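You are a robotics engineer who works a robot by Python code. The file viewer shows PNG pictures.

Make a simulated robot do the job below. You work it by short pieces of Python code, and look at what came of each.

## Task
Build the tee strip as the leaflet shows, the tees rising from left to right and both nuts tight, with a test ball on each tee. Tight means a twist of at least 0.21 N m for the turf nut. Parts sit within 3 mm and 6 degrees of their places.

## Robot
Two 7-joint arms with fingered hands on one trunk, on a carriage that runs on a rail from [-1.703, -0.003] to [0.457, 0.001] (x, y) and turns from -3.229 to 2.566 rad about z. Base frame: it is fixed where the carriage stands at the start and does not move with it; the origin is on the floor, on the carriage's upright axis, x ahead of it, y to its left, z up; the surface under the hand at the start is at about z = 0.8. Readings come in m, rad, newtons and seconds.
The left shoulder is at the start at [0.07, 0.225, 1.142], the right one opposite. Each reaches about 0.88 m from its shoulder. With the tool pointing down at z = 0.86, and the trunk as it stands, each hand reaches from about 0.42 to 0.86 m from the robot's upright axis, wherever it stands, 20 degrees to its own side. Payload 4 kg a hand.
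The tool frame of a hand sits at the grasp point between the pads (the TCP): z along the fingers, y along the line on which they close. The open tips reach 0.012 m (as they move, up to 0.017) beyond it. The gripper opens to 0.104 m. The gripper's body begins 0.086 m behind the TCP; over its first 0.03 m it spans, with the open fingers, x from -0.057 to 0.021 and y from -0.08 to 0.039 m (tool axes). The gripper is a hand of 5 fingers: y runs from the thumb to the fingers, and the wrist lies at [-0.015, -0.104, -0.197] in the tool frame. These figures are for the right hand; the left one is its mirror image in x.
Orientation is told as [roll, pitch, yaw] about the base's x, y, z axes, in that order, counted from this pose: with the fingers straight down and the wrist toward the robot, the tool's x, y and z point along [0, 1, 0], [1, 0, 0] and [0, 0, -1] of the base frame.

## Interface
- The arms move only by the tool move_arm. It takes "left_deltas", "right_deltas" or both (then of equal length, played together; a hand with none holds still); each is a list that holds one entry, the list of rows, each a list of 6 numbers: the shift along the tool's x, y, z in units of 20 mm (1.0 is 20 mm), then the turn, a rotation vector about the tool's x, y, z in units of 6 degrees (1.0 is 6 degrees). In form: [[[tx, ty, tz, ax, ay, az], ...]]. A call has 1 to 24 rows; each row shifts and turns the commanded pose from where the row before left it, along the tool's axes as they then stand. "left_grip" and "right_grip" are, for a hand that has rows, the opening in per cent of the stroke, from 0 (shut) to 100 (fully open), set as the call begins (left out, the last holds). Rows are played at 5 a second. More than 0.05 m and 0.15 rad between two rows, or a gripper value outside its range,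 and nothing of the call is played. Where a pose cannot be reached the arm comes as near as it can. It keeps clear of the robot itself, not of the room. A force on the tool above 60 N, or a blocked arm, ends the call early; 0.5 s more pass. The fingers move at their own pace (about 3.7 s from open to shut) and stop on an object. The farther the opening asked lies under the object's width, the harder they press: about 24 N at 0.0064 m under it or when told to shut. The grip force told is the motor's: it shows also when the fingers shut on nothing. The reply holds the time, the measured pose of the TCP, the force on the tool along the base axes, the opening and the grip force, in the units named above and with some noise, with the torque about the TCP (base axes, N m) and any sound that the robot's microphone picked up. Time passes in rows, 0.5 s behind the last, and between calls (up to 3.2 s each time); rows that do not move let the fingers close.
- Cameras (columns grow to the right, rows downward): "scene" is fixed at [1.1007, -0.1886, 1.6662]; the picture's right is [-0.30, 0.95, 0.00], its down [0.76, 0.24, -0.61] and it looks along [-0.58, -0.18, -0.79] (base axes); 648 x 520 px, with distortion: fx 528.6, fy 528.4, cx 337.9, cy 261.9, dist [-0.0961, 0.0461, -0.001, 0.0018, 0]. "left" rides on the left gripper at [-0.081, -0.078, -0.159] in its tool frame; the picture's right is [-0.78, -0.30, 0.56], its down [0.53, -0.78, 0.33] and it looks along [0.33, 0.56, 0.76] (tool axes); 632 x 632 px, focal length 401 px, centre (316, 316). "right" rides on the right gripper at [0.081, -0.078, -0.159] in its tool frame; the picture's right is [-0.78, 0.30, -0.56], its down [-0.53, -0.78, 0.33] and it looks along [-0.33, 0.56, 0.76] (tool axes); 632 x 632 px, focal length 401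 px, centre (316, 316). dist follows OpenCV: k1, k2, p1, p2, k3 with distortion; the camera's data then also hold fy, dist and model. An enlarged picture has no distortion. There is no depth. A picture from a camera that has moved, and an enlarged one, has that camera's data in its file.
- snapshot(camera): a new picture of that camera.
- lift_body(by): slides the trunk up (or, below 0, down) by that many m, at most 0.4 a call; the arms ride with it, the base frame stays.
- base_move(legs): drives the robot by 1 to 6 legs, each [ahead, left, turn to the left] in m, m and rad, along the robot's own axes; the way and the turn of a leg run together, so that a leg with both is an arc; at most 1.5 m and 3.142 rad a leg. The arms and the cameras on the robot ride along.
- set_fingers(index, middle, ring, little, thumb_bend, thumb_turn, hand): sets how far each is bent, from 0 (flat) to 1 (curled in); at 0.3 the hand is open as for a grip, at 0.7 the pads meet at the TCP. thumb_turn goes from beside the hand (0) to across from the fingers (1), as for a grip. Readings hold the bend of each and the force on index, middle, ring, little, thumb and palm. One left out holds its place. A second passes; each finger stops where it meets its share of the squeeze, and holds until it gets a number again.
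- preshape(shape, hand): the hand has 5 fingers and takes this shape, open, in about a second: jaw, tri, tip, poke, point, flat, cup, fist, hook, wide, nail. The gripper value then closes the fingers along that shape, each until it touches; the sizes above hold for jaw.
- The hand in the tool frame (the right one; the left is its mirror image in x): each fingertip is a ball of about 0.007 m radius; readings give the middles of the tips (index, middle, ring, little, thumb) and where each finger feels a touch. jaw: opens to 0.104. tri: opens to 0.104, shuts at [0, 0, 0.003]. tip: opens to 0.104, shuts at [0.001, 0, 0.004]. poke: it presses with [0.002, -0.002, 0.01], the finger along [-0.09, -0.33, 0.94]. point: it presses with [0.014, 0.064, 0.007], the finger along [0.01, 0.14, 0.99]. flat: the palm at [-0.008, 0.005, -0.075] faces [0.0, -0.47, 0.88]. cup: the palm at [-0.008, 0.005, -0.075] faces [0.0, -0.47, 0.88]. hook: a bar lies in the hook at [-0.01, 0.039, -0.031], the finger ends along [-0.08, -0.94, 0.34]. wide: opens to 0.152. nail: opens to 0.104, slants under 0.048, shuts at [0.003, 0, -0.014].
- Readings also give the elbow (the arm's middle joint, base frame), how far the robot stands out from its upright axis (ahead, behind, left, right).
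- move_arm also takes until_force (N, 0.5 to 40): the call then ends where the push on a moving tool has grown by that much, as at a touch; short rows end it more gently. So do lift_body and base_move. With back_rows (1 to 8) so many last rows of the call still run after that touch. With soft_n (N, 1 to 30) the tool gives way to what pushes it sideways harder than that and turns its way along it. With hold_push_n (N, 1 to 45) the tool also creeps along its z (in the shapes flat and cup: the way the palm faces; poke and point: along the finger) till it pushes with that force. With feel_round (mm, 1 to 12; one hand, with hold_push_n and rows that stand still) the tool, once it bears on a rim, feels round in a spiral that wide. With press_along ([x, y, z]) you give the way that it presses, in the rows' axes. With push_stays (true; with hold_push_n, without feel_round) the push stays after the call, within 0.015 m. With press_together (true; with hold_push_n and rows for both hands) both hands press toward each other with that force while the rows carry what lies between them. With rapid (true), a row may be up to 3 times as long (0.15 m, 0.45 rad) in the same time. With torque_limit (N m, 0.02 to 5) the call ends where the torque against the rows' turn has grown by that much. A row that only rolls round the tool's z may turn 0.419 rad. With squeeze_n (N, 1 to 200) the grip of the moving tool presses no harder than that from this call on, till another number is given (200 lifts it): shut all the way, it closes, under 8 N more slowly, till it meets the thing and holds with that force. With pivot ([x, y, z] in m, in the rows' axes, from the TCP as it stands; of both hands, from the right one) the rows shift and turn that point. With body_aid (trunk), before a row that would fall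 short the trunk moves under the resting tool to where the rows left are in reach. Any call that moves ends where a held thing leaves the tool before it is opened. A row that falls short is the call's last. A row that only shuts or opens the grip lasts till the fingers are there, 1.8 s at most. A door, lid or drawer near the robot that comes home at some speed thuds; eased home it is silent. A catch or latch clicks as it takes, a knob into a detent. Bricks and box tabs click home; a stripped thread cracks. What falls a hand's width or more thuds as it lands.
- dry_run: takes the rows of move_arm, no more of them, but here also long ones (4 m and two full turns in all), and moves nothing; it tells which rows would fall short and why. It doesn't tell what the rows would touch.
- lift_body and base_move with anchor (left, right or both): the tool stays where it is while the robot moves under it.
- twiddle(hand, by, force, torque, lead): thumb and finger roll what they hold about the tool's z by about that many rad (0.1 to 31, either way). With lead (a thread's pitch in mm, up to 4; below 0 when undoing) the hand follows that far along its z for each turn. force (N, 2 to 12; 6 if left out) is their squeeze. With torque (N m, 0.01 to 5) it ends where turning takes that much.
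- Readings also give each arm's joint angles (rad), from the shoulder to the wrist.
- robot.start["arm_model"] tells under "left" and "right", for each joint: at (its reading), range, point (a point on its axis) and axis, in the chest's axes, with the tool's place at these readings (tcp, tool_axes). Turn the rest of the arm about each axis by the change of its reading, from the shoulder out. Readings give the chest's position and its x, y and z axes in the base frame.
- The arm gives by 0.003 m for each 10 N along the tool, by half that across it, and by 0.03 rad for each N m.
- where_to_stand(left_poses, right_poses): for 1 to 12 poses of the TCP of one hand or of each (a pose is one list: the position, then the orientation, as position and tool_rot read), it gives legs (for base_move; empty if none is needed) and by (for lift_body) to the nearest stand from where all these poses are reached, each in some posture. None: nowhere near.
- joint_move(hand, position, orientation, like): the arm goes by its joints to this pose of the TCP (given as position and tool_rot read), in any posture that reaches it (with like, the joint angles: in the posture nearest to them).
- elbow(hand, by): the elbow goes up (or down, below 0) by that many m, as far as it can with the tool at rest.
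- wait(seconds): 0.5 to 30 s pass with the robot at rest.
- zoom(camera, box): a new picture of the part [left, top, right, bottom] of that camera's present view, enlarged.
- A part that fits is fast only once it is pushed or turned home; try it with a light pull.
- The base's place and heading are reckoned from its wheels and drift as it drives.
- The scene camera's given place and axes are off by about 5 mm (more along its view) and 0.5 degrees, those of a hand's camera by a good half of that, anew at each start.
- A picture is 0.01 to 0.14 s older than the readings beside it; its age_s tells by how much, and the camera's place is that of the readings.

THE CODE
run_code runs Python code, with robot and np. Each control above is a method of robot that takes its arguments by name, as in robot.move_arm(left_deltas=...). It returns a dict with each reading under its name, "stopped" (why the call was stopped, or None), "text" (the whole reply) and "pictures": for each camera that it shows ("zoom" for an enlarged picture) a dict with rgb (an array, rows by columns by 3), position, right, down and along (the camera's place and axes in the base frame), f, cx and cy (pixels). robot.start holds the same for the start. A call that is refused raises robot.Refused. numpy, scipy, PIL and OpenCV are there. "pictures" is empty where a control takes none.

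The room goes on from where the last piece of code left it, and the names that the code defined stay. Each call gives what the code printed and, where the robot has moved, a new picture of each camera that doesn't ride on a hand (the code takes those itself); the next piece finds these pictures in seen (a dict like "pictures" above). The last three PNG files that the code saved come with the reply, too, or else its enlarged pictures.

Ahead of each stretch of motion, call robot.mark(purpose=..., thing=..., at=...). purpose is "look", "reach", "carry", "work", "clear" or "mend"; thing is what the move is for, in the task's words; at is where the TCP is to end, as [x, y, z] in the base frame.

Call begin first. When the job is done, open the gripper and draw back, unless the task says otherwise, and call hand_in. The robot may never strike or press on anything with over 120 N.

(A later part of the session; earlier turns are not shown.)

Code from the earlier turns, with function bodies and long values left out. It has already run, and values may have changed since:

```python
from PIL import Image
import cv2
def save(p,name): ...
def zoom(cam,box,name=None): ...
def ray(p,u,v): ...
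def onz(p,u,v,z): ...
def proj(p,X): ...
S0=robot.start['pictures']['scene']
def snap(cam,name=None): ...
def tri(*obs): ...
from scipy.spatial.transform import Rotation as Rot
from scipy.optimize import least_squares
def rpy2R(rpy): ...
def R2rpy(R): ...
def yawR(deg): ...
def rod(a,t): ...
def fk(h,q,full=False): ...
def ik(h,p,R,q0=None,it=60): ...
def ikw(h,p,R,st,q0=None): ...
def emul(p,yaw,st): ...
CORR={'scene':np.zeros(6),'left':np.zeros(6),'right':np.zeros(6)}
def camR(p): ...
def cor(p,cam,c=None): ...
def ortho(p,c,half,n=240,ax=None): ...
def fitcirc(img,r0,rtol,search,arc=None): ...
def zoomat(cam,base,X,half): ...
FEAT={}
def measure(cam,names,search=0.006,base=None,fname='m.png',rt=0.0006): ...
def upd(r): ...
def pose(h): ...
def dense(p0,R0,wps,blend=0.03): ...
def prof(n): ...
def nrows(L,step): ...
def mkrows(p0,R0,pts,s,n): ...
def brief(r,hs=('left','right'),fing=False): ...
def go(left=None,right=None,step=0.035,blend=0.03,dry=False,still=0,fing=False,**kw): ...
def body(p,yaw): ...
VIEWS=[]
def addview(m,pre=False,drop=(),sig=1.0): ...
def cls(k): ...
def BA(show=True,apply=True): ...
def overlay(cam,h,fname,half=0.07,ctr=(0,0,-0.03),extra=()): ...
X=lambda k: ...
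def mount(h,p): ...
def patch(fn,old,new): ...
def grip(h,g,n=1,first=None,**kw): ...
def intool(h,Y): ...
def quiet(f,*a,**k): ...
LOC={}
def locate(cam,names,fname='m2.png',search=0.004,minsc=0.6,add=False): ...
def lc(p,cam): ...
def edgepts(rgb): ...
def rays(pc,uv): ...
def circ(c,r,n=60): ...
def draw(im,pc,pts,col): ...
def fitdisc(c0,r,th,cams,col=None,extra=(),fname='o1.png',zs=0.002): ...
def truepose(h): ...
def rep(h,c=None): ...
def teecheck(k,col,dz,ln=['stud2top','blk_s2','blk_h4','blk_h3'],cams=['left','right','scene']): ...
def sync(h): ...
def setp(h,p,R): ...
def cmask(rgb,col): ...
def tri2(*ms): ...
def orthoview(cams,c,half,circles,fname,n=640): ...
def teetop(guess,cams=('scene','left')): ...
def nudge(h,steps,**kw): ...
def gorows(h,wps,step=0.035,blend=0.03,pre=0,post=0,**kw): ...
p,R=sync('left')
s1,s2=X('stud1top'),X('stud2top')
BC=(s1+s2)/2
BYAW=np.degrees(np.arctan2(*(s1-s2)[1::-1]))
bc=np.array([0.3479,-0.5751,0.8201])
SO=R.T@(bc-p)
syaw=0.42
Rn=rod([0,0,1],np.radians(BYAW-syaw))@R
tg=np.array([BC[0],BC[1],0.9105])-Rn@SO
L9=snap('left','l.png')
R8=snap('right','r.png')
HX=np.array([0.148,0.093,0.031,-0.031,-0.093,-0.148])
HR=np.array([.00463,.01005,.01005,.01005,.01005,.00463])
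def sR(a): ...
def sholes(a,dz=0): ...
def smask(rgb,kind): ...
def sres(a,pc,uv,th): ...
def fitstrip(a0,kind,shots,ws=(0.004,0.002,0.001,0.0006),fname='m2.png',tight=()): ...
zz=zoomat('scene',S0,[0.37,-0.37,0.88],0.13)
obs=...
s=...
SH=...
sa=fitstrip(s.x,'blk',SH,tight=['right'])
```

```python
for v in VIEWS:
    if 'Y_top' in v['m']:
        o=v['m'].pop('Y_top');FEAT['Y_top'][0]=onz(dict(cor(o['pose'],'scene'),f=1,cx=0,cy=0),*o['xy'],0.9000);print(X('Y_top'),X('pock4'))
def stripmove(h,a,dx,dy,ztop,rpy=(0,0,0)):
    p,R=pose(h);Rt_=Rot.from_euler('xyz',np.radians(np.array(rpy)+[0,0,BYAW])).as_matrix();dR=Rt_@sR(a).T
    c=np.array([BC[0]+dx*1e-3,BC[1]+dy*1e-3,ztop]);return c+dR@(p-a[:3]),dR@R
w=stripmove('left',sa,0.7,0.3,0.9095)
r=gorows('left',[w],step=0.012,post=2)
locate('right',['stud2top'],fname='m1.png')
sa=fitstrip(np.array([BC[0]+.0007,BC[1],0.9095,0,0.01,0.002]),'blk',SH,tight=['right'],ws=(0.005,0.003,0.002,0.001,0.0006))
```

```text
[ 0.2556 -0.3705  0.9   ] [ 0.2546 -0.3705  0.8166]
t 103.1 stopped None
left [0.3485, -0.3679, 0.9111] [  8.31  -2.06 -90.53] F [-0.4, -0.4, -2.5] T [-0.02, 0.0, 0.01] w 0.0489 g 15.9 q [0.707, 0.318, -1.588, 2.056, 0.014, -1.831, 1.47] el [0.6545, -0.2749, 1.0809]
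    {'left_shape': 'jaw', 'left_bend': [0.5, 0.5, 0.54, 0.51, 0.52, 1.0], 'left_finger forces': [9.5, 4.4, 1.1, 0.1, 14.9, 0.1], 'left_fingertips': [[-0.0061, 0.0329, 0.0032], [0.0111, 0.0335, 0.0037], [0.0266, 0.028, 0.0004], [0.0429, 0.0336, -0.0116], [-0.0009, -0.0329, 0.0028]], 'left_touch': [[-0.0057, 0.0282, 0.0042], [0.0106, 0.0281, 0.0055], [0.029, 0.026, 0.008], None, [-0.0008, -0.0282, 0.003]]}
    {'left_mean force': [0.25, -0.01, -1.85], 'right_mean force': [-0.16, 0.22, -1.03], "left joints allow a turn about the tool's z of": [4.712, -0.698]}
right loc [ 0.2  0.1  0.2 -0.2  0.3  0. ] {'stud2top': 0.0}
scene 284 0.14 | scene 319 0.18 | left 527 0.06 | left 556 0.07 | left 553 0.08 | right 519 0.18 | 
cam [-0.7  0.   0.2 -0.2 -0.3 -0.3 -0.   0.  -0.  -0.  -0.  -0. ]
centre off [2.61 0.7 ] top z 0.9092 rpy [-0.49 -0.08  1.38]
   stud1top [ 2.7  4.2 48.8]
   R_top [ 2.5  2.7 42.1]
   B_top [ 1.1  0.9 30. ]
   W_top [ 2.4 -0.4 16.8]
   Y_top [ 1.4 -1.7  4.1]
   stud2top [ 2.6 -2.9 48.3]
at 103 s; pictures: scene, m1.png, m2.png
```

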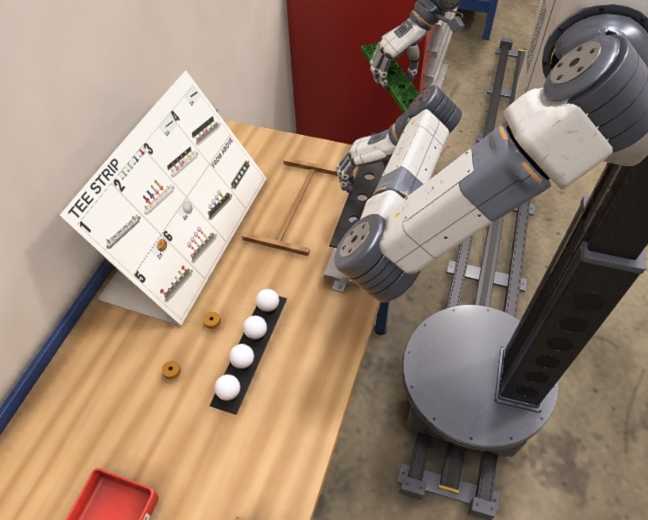

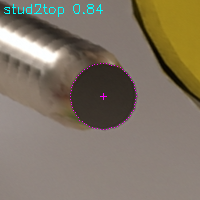

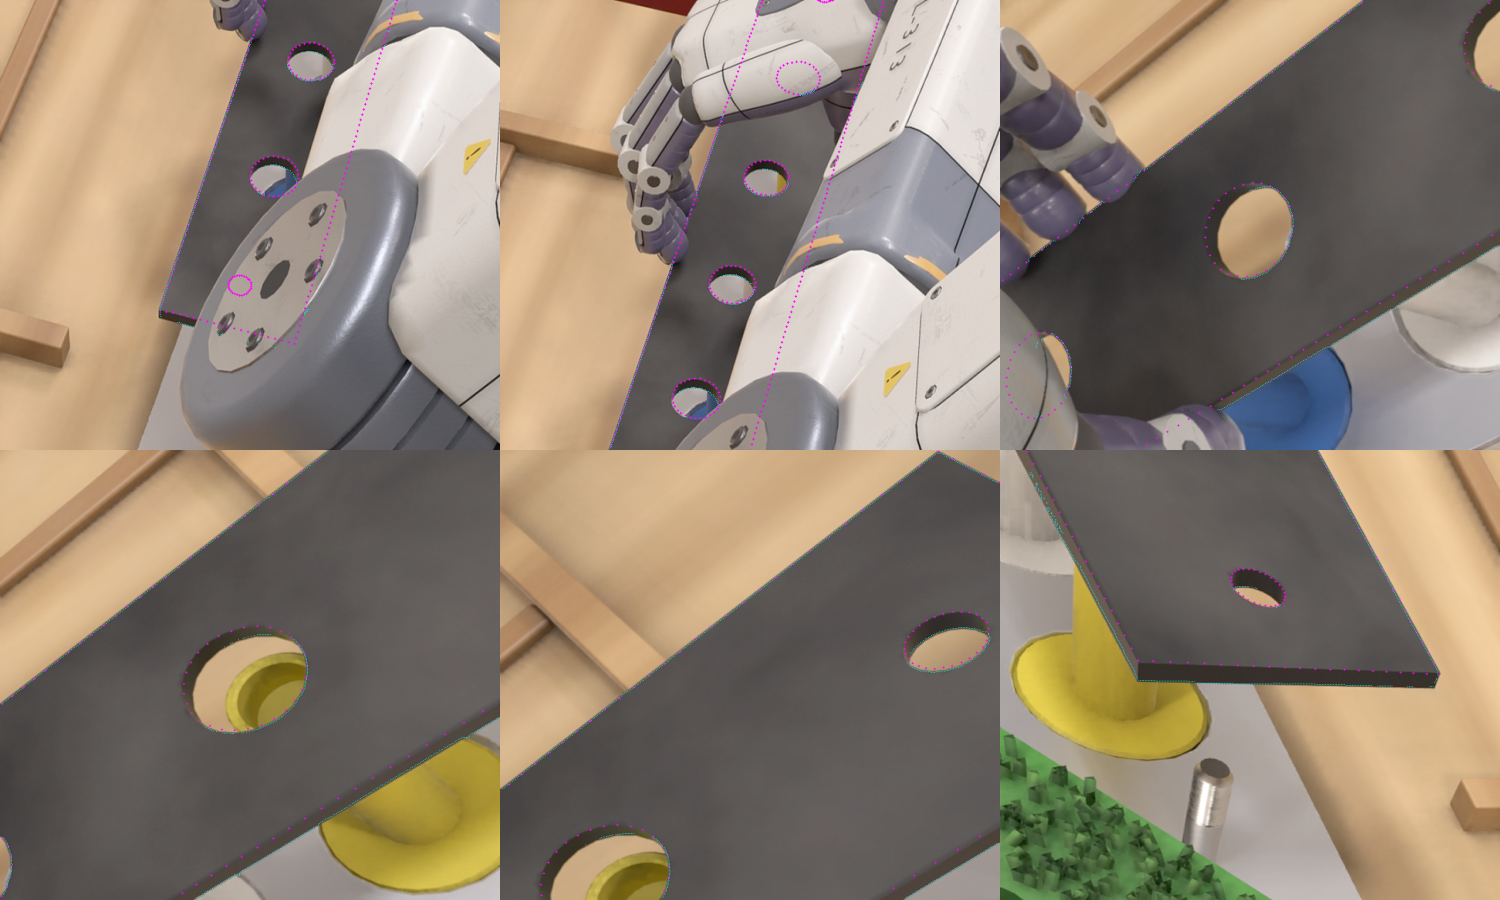

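```python
def scheck(kind,guess,sh=None,tight=('right',),ws=(0.004,0.002,0.001,0.0006)):
    if 'right' in tight: quiet(locate,'right',['stud2top'],fname='m1.png')
    return fitstrip(np.array(guess,float),kind,sh or SH,tight=tight,ws=ws)
w=stripmove('left',sa,0.9,0.4,0.9066,(-0.3,0,0.25))
r=gorows('left',[w],step=0.004,post=2)
sa=scheck('blk',[BC[0]+.0009,BC[1],0.9066,0,0,0.006])
```

```text
t 104.0 stopped None
left [0.346, -0.3688, 0.9084] [  8.42  -1.83 -91.27] F [-0.3, -0.3, -2.1] T [0.01, 0.03, -0.01] w 0.0488 g 16.1 q [0.705, 0.314, -1.59, 2.047, 0.016, -1.815, 1.463] el [0.6546, -0.2745, 1.0798]
    {'left_shape': 'jaw', 'left_bend': [0.5, 0.51, 0.55, 0.52, 0.55, 1.0], 'left_finger forces': [8.9, 4.6, 1.4, 0.0, 15.2, 0.1], 'left_fingertips': [[-0.0061, 0.0329, 0.0032], [0.0106, 0.032, 0.004], [0.027, 0.0276, -0.0004], [0.0431, 0.0327, -0.0122], [-0.0009, -0.0329, 0.0028]], 'left_touch': [[-0.0064, 0.0275, 0.0039], [0.0107, 0.0289, 0.0043], [0.0296, 0.0272, 0.0067], None, [-0.0014, -0.0289, 0.0021]]}
    {'left_mean force': [0.66, -0.1, -2.77], 'right_mean force': [0.34, 0.33, -1.3], "left joints allow a turn about the tool's z of": [4.712, -0.349]}
scene 280 0.13 | scene 324 0.17 | left 498 0.08 | left 523 0.08 | left 518 0.1 | right 426 0.1 | 
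cam [-0.5  0.3 -0.1 -0.4 -0.2 -0.5 -0.   0.  -0.  -0.  -0.  -0. ]
centre off [-0.55  0.59] top z 0.9061 rpy [ 0.43 -0.67  0.78]
   stud1top [-0.4  2.6 47.2]
   R_top [-0.6  1.7 40. ]
   B_top [-2.   0.5 27.2]
   W_top [-0.7 -0.1 13.4]
   Y_top [-1.8 -0.7  0. ]
   stud2top [-0.6 -1.4 43.7]
at 104 s; pictures: scene, m1.png, m2.png
```

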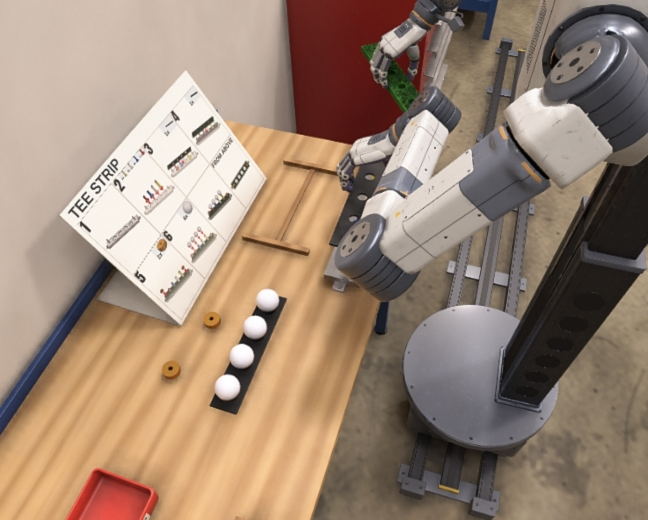

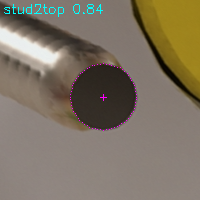

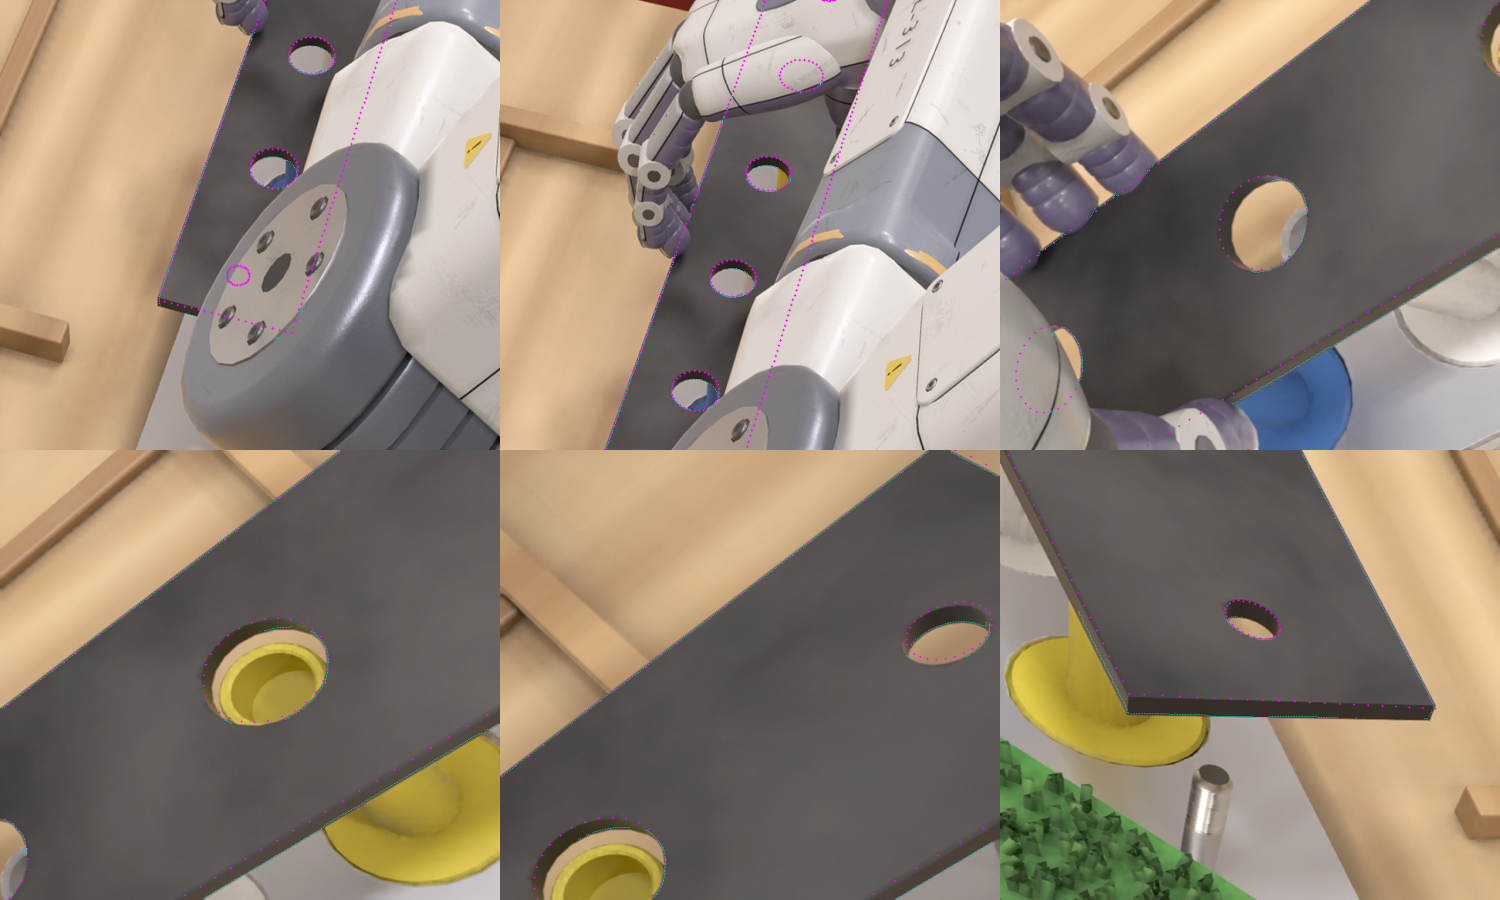

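```python
LOC['left']=CORR['left']+np.array([-0.5,0.3,-0.1,-0.4,-0.2,-0.5])*1e-3
hb=sholes(sa,-0.005)[4];cc=X('Y_top')
orthoview(['left'],cc,0.016,[(cc,0.009,(255,0,255)),(cc,0.00695,(255,0,255)),(hb,0.01005,(0,255,255))],'o1.png')
pk=X('pock4');orthoview(['left','right'],pk,0.032,[(pk,0.022,(255,0,255)),(pk,0.009,(255,0,255))],'o2.png')
print(lc(snap('left'),'left')['position']-cc)
```

```text
px/mm 20.0
px/mm 10.0
[-0.0147  0.0898  0.1575]
at 104 s; pictures: o1.png, o2.png
```

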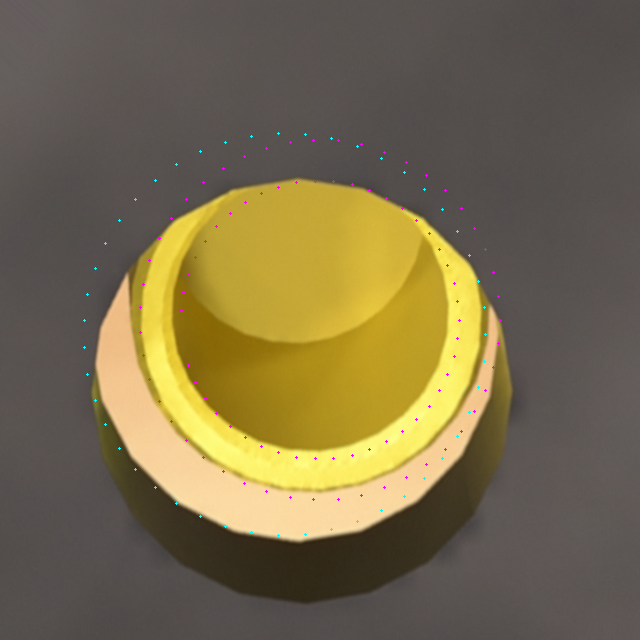

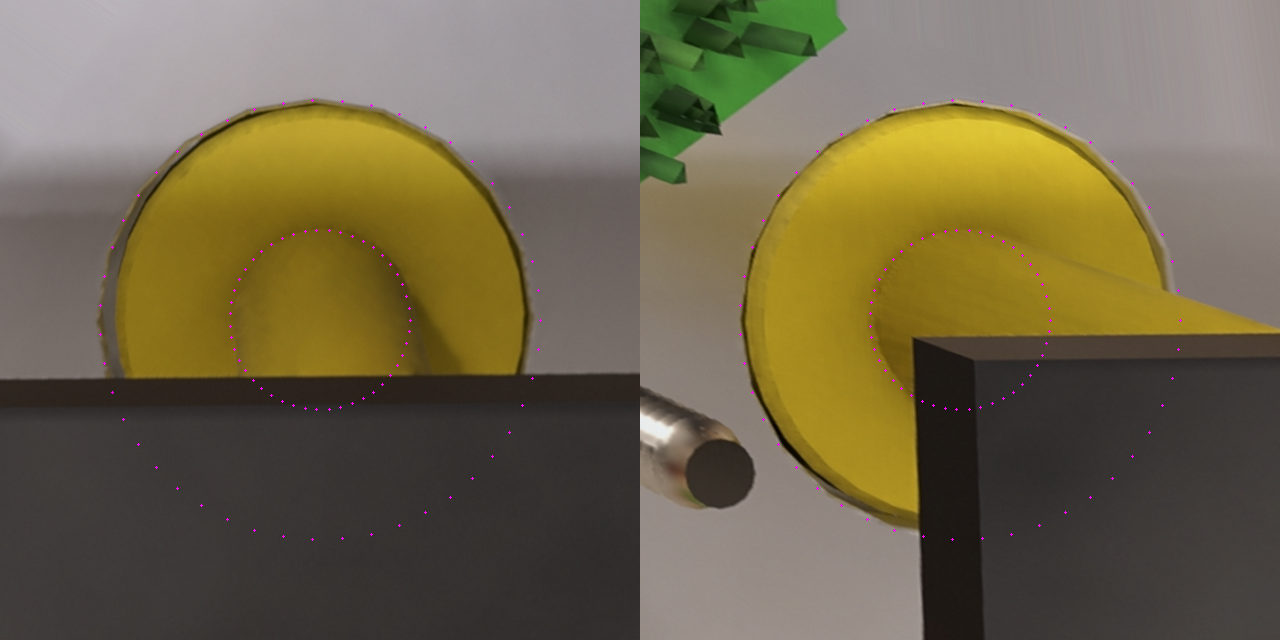

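```python
FEAT['Y_top'][0]=np.array([0.2550,-0.3702,0.8996]);FEAT['B_top'][0]-=[0.0004,0,0.0003]
r=nudge('left',[(0.5,0,0,0,0,-0.7),(0,0,-0.7),(0,0,-1.5),(0,0,-2.5),(0,0,-3),(0,0,-2.5),(0,0,0)])
sa=scheck('blk',[BC[0]+.0005,BC[1],0.896,0,0,0.004])
```

```text
t 105.6 stopped None
left [0.3457, -0.3694, 0.8965] [  8.31  -1.66 -91.9 ] F [0.1, 0.5, -1.7] T [0.0, 0.02, -0.04] w 0.0486 g 16.3 q [0.695, 0.321, -1.602, 2.023, 0.0, -1.778, 1.463] el [0.6545, -0.2677, 1.0783]
    {'left_shape': 'jaw', 'left_bend': [0.5, 0.51, 0.54, 0.53, 0.55, 1.0], 'left_finger forces': [9.1, 5.2, 1.4, 0.0, 15.7, 0.0], 'left_fingertips': [[-0.0061, 0.0329, 0.0032], [0.0113, 0.0329, 0.0038], [0.027, 0.0276, -0.0004], [0.0435, 0.0324, -0.0117], [0.0008, -0.0334, 0.0026]], 'left_touch': [[-0.0071, 0.0282, 0.0038], [0.0109, 0.0286, 0.0052], [0.03, 0.0281, 0.0079], None, [-0.0003, -0.0285, 0.0028]]}
    {"left joints allow a turn about the tool's z of": [4.712, -0.349]}
scene 288 0.12 | scene 325 0.14 | left 511 0.07 | left 566 0.1 | left 501 0.09 | right 551 0.09 | 
cam [-0.7 -0.1 -0.  -0.1 -0.2 -0.4 -0.   0.  -0.  -0.  -0.  -0. ]
centre off [0.22 0.2 ] top z 0.8948 rpy [ 0.14 -0.31 -1.01]
   stud1top [ 0.3 -2.4 34.9]
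   R_top [ 0.1 -1.6 28.1]
   B_top [-0.8 -0.9 16. ]
   W_top [0.1 0.5 2.3]
   Y_top [ -0.4   1.5 -10.3]
   stud2top [ 0.2  2.8 33.3]
at 106 s; pictures: scene, m1.png, m2.png
```

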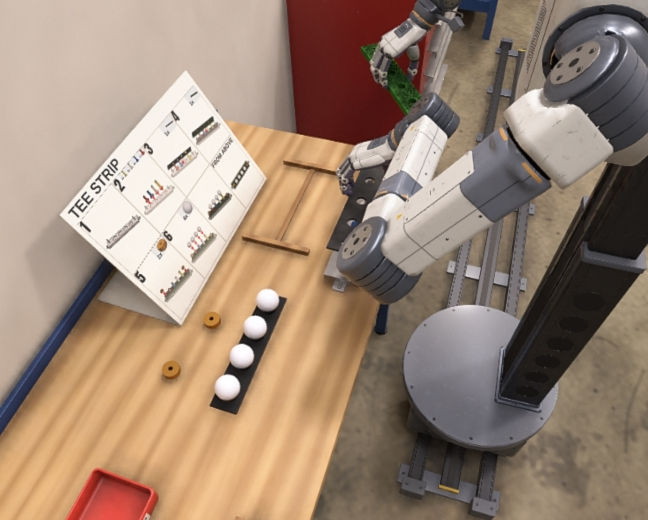

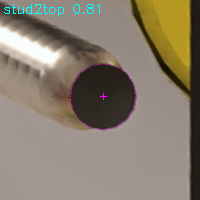

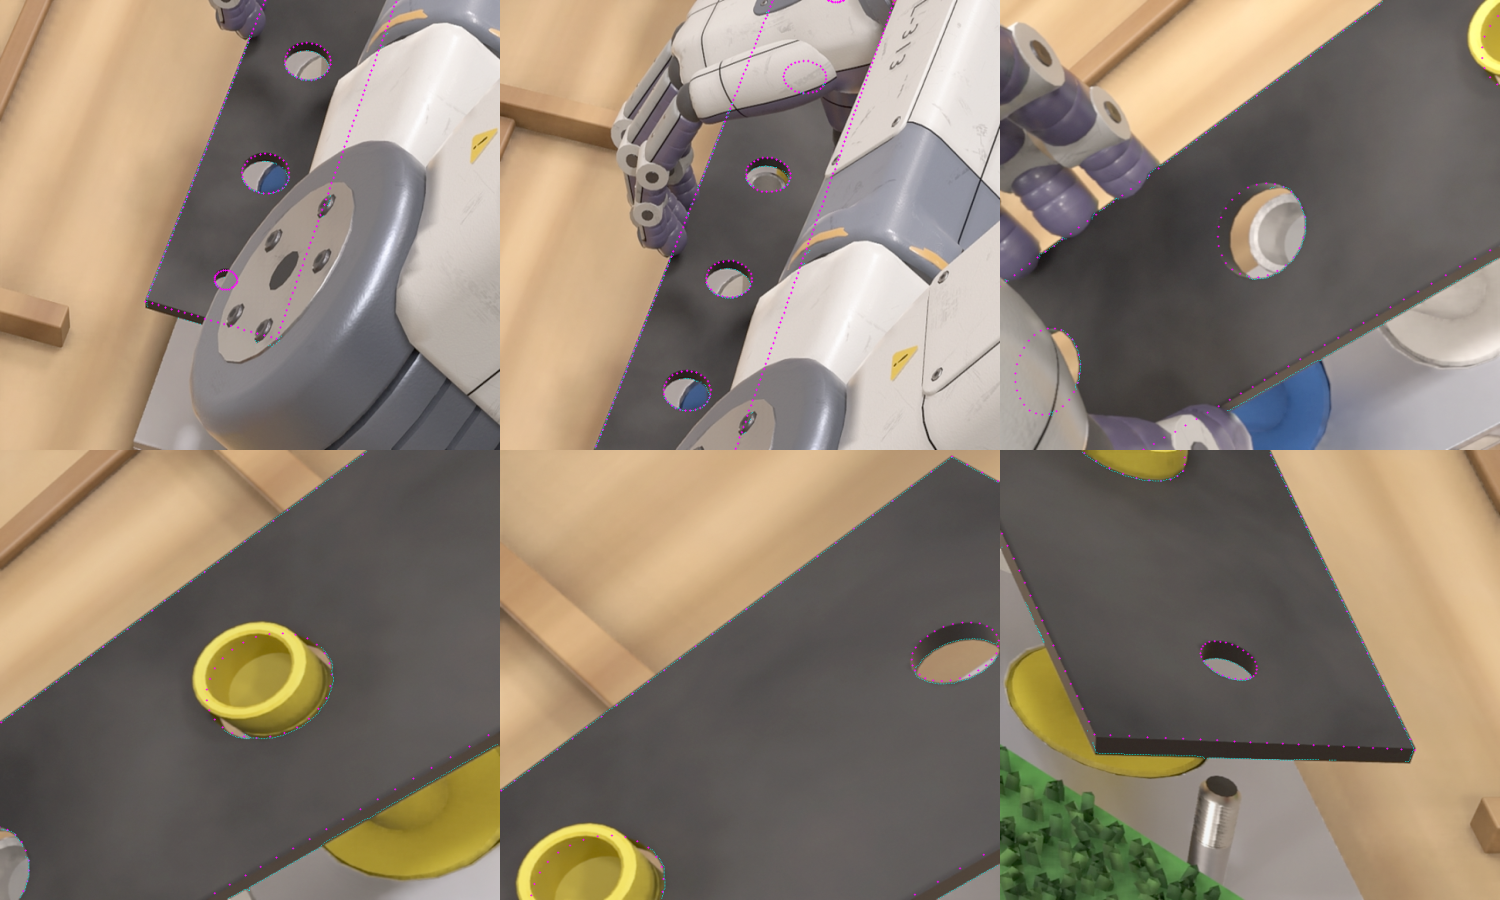

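```python
r=nudge('left',[(0.2,0,-0.8,0,0,0.5),(0,0,-2,0,0,0.2),(0,0,-3),(0,0,-3.5),(0.1,0,-3),(0,0,-1.4),(0,0,0)])
sa=scheck('blk',[BC[0]+.0005,BC[1],0.8812,0,0,0.0])
```

```text
t 107.0 stopped None
left [0.3457, -0.3693, 0.8836] [  8.48  -1.66 -91.39] F [0.7, 0.7, -1.2] T [-0.02, 0.07, 0.02] w 0.0485 g 15.5 q [0.677, 0.319, -1.609, 1.99, -0.017, -1.752, 1.475] el [0.6546, -0.2644, 1.0772]
    {'left_shape': 'jaw', 'left_bend': [0.5, 0.51, 0.54, 0.54, 0.54, 1.0], 'left_finger forces': [8.8, 4.9, 0.8, 0.0, 14.8, 0.0], 'left_fingertips': [[-0.0061, 0.0329, 0.0032], [0.0113, 0.0329, 0.0038], [0.027, 0.0276, -0.0004], [0.0431, 0.0309, -0.0118], [0.0008, -0.0334, 0.0026]], 'left_touch': [[-0.006, 0.0276, 0.0038], [0.011, 0.0291, 0.0052], [0.0305, 0.0276, 0.0075], None, [-0.0001, -0.0275, 0.0031]]}
    {"left joints allow a turn about the tool's z of": [4.712, -0.349]}
scene 269 0.12 | scene 312 0.16 | left 521 0.1 | left 538 0.13 | left 506 0.08 | right 602 0.09 | 
cam [-0.3  0.8 -0.2 -0.4 -0.1  0.1  0.   0.   0.  -0.   0.   0. ]
centre off [ 0.65 -0.02] top z 0.8821 rpy [ 0.05 -0.11 -0.67]
   stud1top [ 0.7 -1.7 21.7]
   R_top [ 0.5 -1.3 15. ]
   B_top [-0.4 -0.9  3.2]
   W_top [  0.5   0.  -10.3]
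   Y_top [ -0.    0.7 -22.7]
   stud2top [ 0.6  1.7 21.1]
at 107 s; pictures: scene, m1.png, m2.png
```

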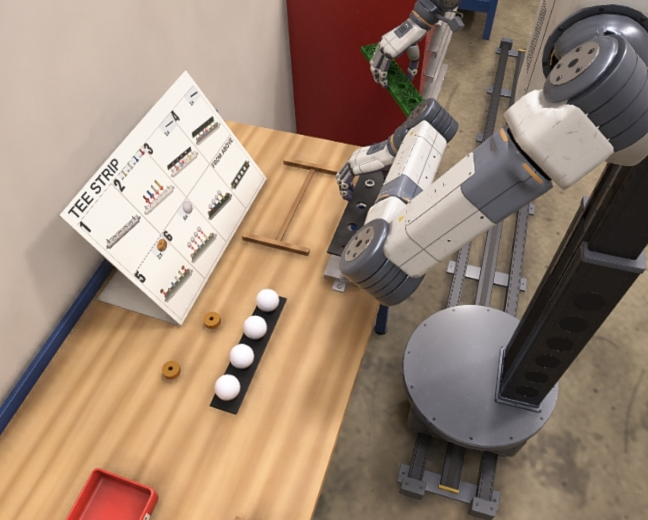

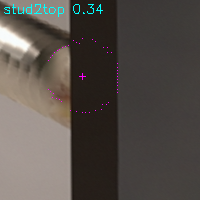

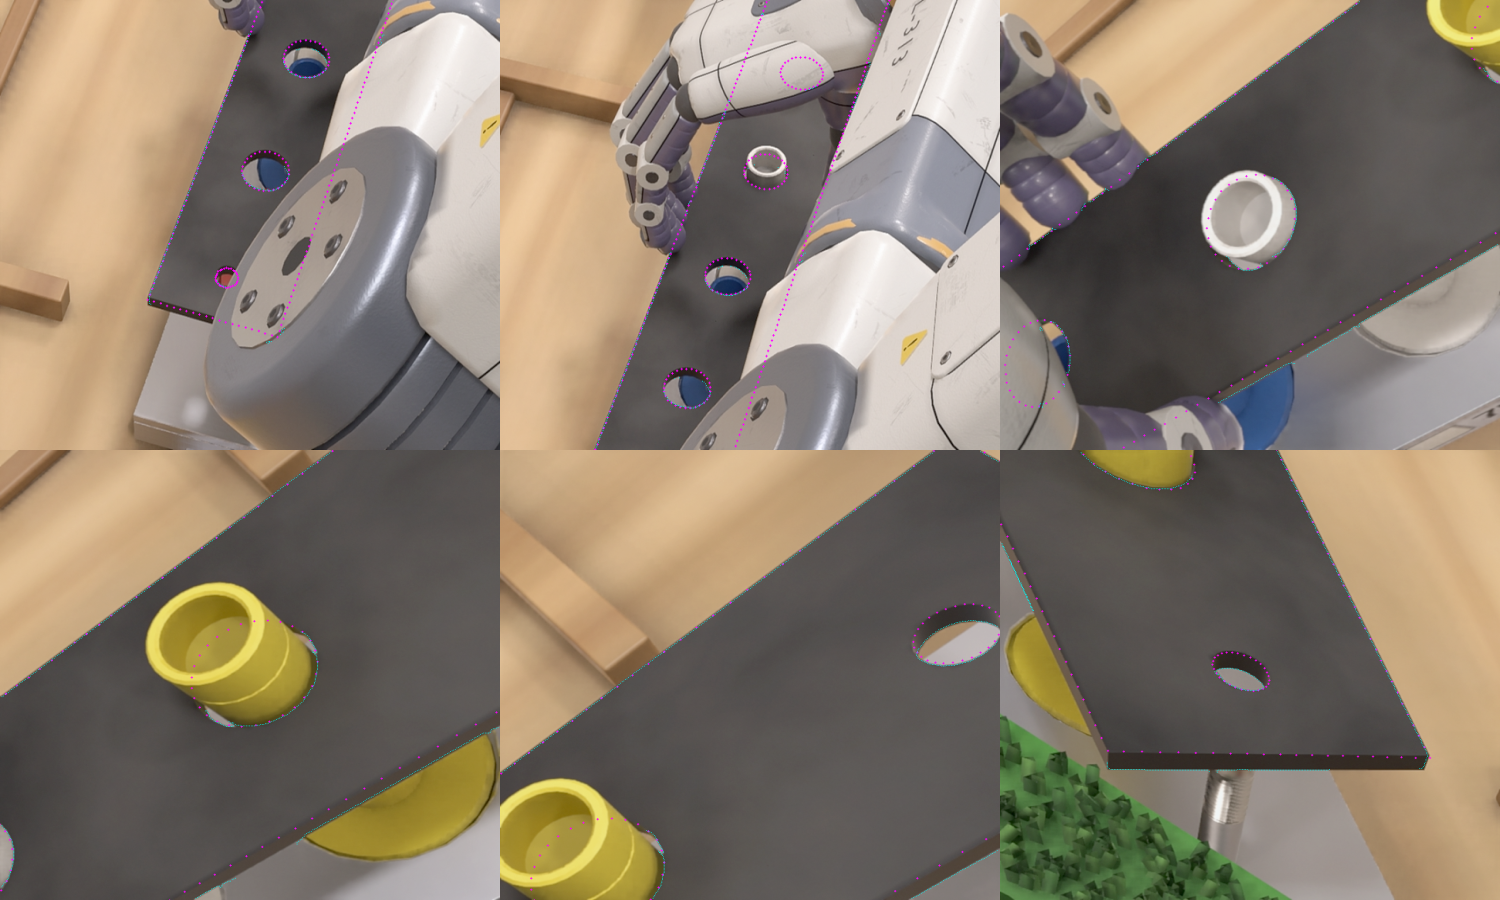

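```python
LOC['right']=CORR['right']+np.array([0.2,0.15,0.2,-0.2,0.3,0])*1e-3
def scheck(kind,guess,sh=None,tight=('right',),ws=(0.004,0.002,0.001,0.0006)):
    return fitstrip(np.array(guess,float),kind,sh or SH,tight=tight,ws=ws)
r=nudge('left',[(0.0,0.4,-0.8,0,0,0.5),(0,0,-2,0,0,0.1),(0,0,-3),(0,0,-3.2),(0,0,-2.6),(0,0,-1.2),(0,0,0)])
sa=scheck('blk',[BC[0]+.0005,BC[1],0.8693,0,0,0.0])
```

```text
t 108.5 stopped None
left [0.3474, -0.3687, 0.8717] [  8.42  -1.72 -90.93] F [-0.2, 0.5, -2.3] T [0.0, 0.0, -0.02] w 0.0485 g 16.7 q [0.67, 0.318, -1.627, 1.957, -0.028, -1.728, 1.499] el [0.6545, -0.2641, 1.0758]
    {'left_shape': 'jaw', 'left_bend': [0.5, 0.51, 0.54, 0.55, 0.55, 1.0], 'left_finger forces': [9.5, 4.9, 0.8, 0.0, 15.6, 0.0], 'left_fingertips': [[-0.0061, 0.0329, 0.0032], [0.0113, 0.0329, 0.0038], [0.027, 0.0276, -0.0004], [0.0416, 0.0292, -0.0119], [-0.0012, -0.033, 0.0028]], 'left_touch': [[-0.0063, 0.0274, 0.0045], [0.0102, 0.0278, 0.0045], [0.0294, 0.0266, 0.0084], None, [-0.0016, -0.0279, 0.003]]}
    {"left joints allow a turn about the tool's z of": [4.712, -0.873]}
scene 271 0.13 | scene 299 0.15 | left 483 0.08 | left 468 0.14 | left 450 0.09 | right 488 0.1 | 
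cam [-0.7  0.   0.3 -0.1 -0.3 -0.4 -0.   0.  -0.  -0.  -0.  -0. ]
centre off [0.5  0.52] top z 0.8693 rpy [-0.35 -0.58  0.63]
   stud1top [ 0.6  2.1 10.1]
   R_top [0.4 1.3 3. ]
   B_top [-0.5  0.3 -9.4]
   W_top [  0.4  -0.2 -23.4]
   Y_top [ -0.1  -0.9 -36.3]
   stud2top [ 0.5 -1.2  7.1]
at 109 s; pictures: scene, m2.png
```

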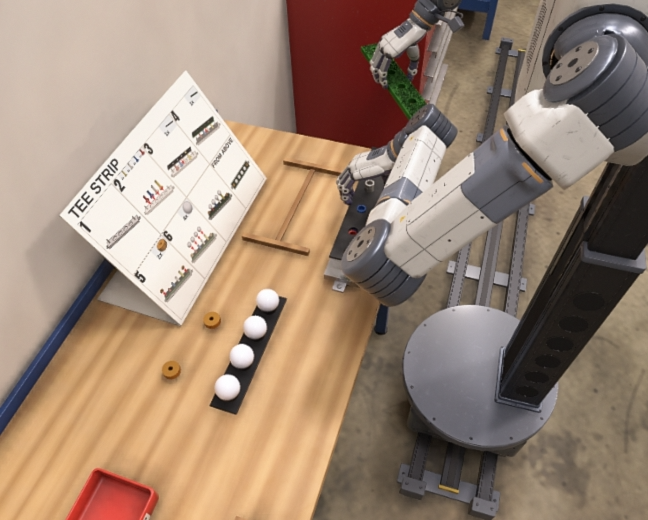

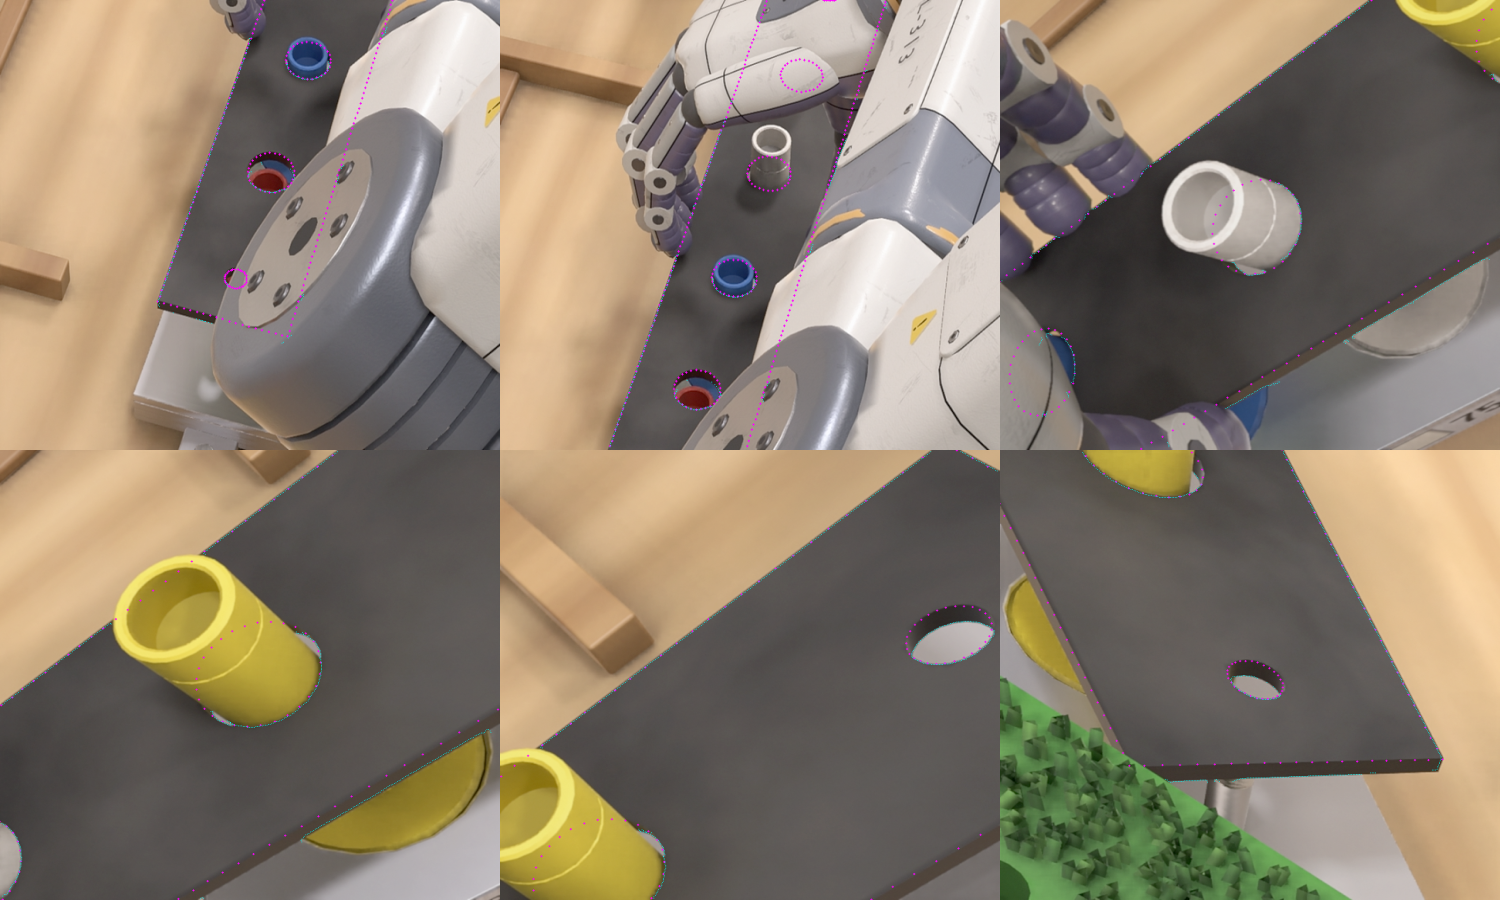

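```python
r=nudge('left',[(-0.1,-0.5,-0.4,0,0,-0.3),(0,0,-1.4),(0,0,-2.2),(0,0,-2.0),(0,0,0)])
sa=scheck('blk',[BC[0]+.0005,BC[1],0.8633,0,0,0.005])
```

```text
t 109.9 stopped None
left [0.3451, -0.3693, 0.8646] [  8.31  -1.72 -90.93] F [0.3, -1.0, -2.2] T [0.04, 0.0, -0.02] w 0.0485 g 16.3 q [0.663, 0.314, -1.63, 1.937, -0.035, -1.71, 1.501] el [0.6554, -0.2614, 1.0738]
    {'left_shape': 'jaw', 'left_bend': [0.5, 0.51, 0.54, 0.55, 0.55, 1.0], 'left_finger forces': [9.5, 4.9, 0.8, 0.0, 15.7, 0.0], 'left_fingertips': [[-0.0061, 0.0329, 0.0032], [0.0113, 0.0329, 0.0038], [0.027, 0.0276, -0.0004], [0.0416, 0.0292, -0.0119], [-0.0012, -0.033, 0.0028]], 'left_touch': [[-0.006, 0.0281, 0.004], [0.0107, 0.0279, 0.0051], [0.0298, 0.0271, 0.0081], None, [-0.0012, -0.0286, 0.0035]]}
    {"left joints allow a turn about the tool's z of": [1.745, -0.524]}
scene 245 0.13 | scene 265 0.15 | left 454 0.08 | left 390 0.12 | left 435 0.06 | right 544 0.1 | 
cam [ 0.3  1.  -0.2 -0.5  0.2  0.1  0.  -0.   0.  -0.   0.   0. ]
centre off [-0.32 -0.57] top z 0.8624 rpy [-0.1  -0.14  0.51]
   stud1top [-0.2  0.7  2.1]
   R_top [-0.4  0.1 -4.6]
   B_top [ -1.4  -0.8 -16.5]
   W_top [ -0.5  -1.2 -30. ]
   Y_top [ -1.   -1.8 -42.4]
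   stud2top [-0.4 -1.9  1.4]
at 110 s; pictures: scene, m2.png
```

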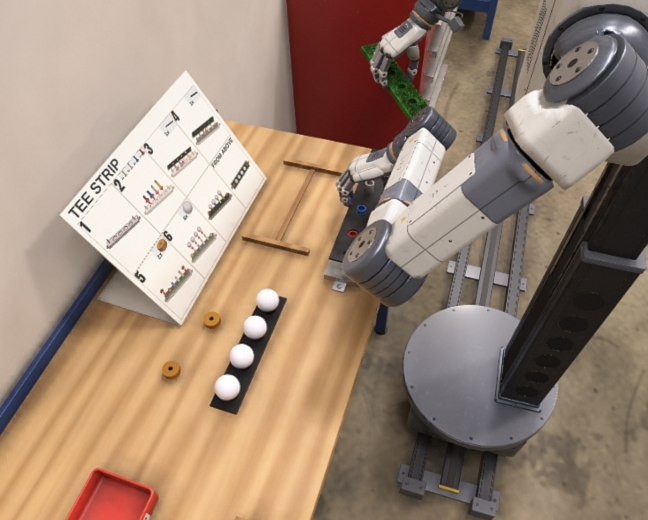

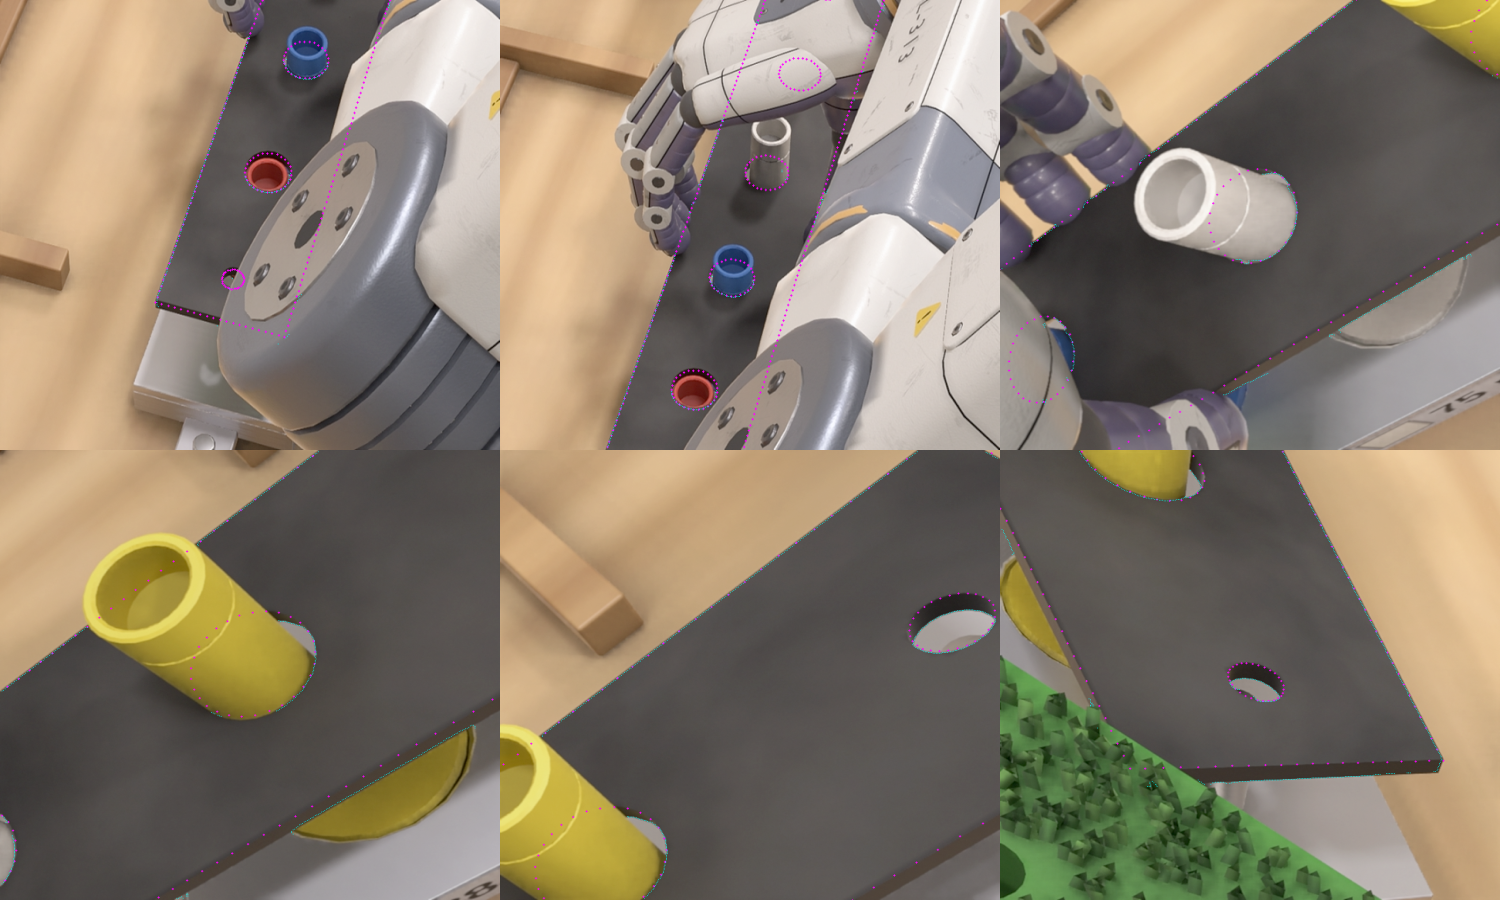

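```python
r=nudge('left',[(0.4,0.6,0,0,0,-0.5),(0,0,-0.3),(0,0,-1.2),(0,0,-2.0),(0,0,-2.5),(0,0,-2)])
sa=scheck('blk',[BC[0]+.0002,BC[1],0.8545,0,0,0.003])
```

```text
t 111.4 stopped None
left [0.3463, -0.3696, 0.8583] [  8.42  -1.78 -91.56] F [0.5, -0.5, -2.3] T [-0.02, -0.02, 0.04] w 0.0483 g 16.0 q [0.653, 0.318, -1.639, 1.922, -0.047, -1.688, 1.503] el [0.656, -0.2591, 1.0711]
    {'left_shape': 'jaw', 'left_bend': [0.5, 0.51, 0.54, 0.56, 0.54, 1.0], 'left_finger forces': [9.1, 4.6, 1.6, 0.0, 14.4, 0.0], 'left_fingertips': [[-0.0061, 0.0329, 0.0032], [0.0113, 0.0329, 0.0038], [0.027, 0.0276, -0.0004], [0.0418, 0.0286, -0.012], [-0.0012, -0.033, 0.0028]], 'left_touch': [[-0.0058, 0.0285, 0.0047], [0.0108, 0.0284, 0.0054], [0.0285, 0.0268, 0.007], None, [-0.0012, -0.0268, 0.003]]}
    {"left joints allow a turn about the tool's z of": [1.745, -0.524]}
scene 274 0.12 | scene 270 0.15 | left 367 0.12 | left 397 0.09 | left 379 0.04 | right 470 0.08 | 
cam [ 0.3 -0.1  0.   0.2  0.1  0.3  0.  -0.  -0.   0.   0.   0. ]
centre off [0.58 1.23] top z 0.8546 rpy [-0.37 -1.24  0.04]
   stud1top [ 0.7  1.3 -2.9]
   R_top [  0.5   1.1 -10.6]
   B_top [ -0.4   0.7 -23.7]
   W_top [  0.5   0.9 -38.4]
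   Y_top [  0.    0.8 -52. ]
   stud2top [ 0.6  1.1 -9.3]
at 111 s; pictures: scene, m2.png
```

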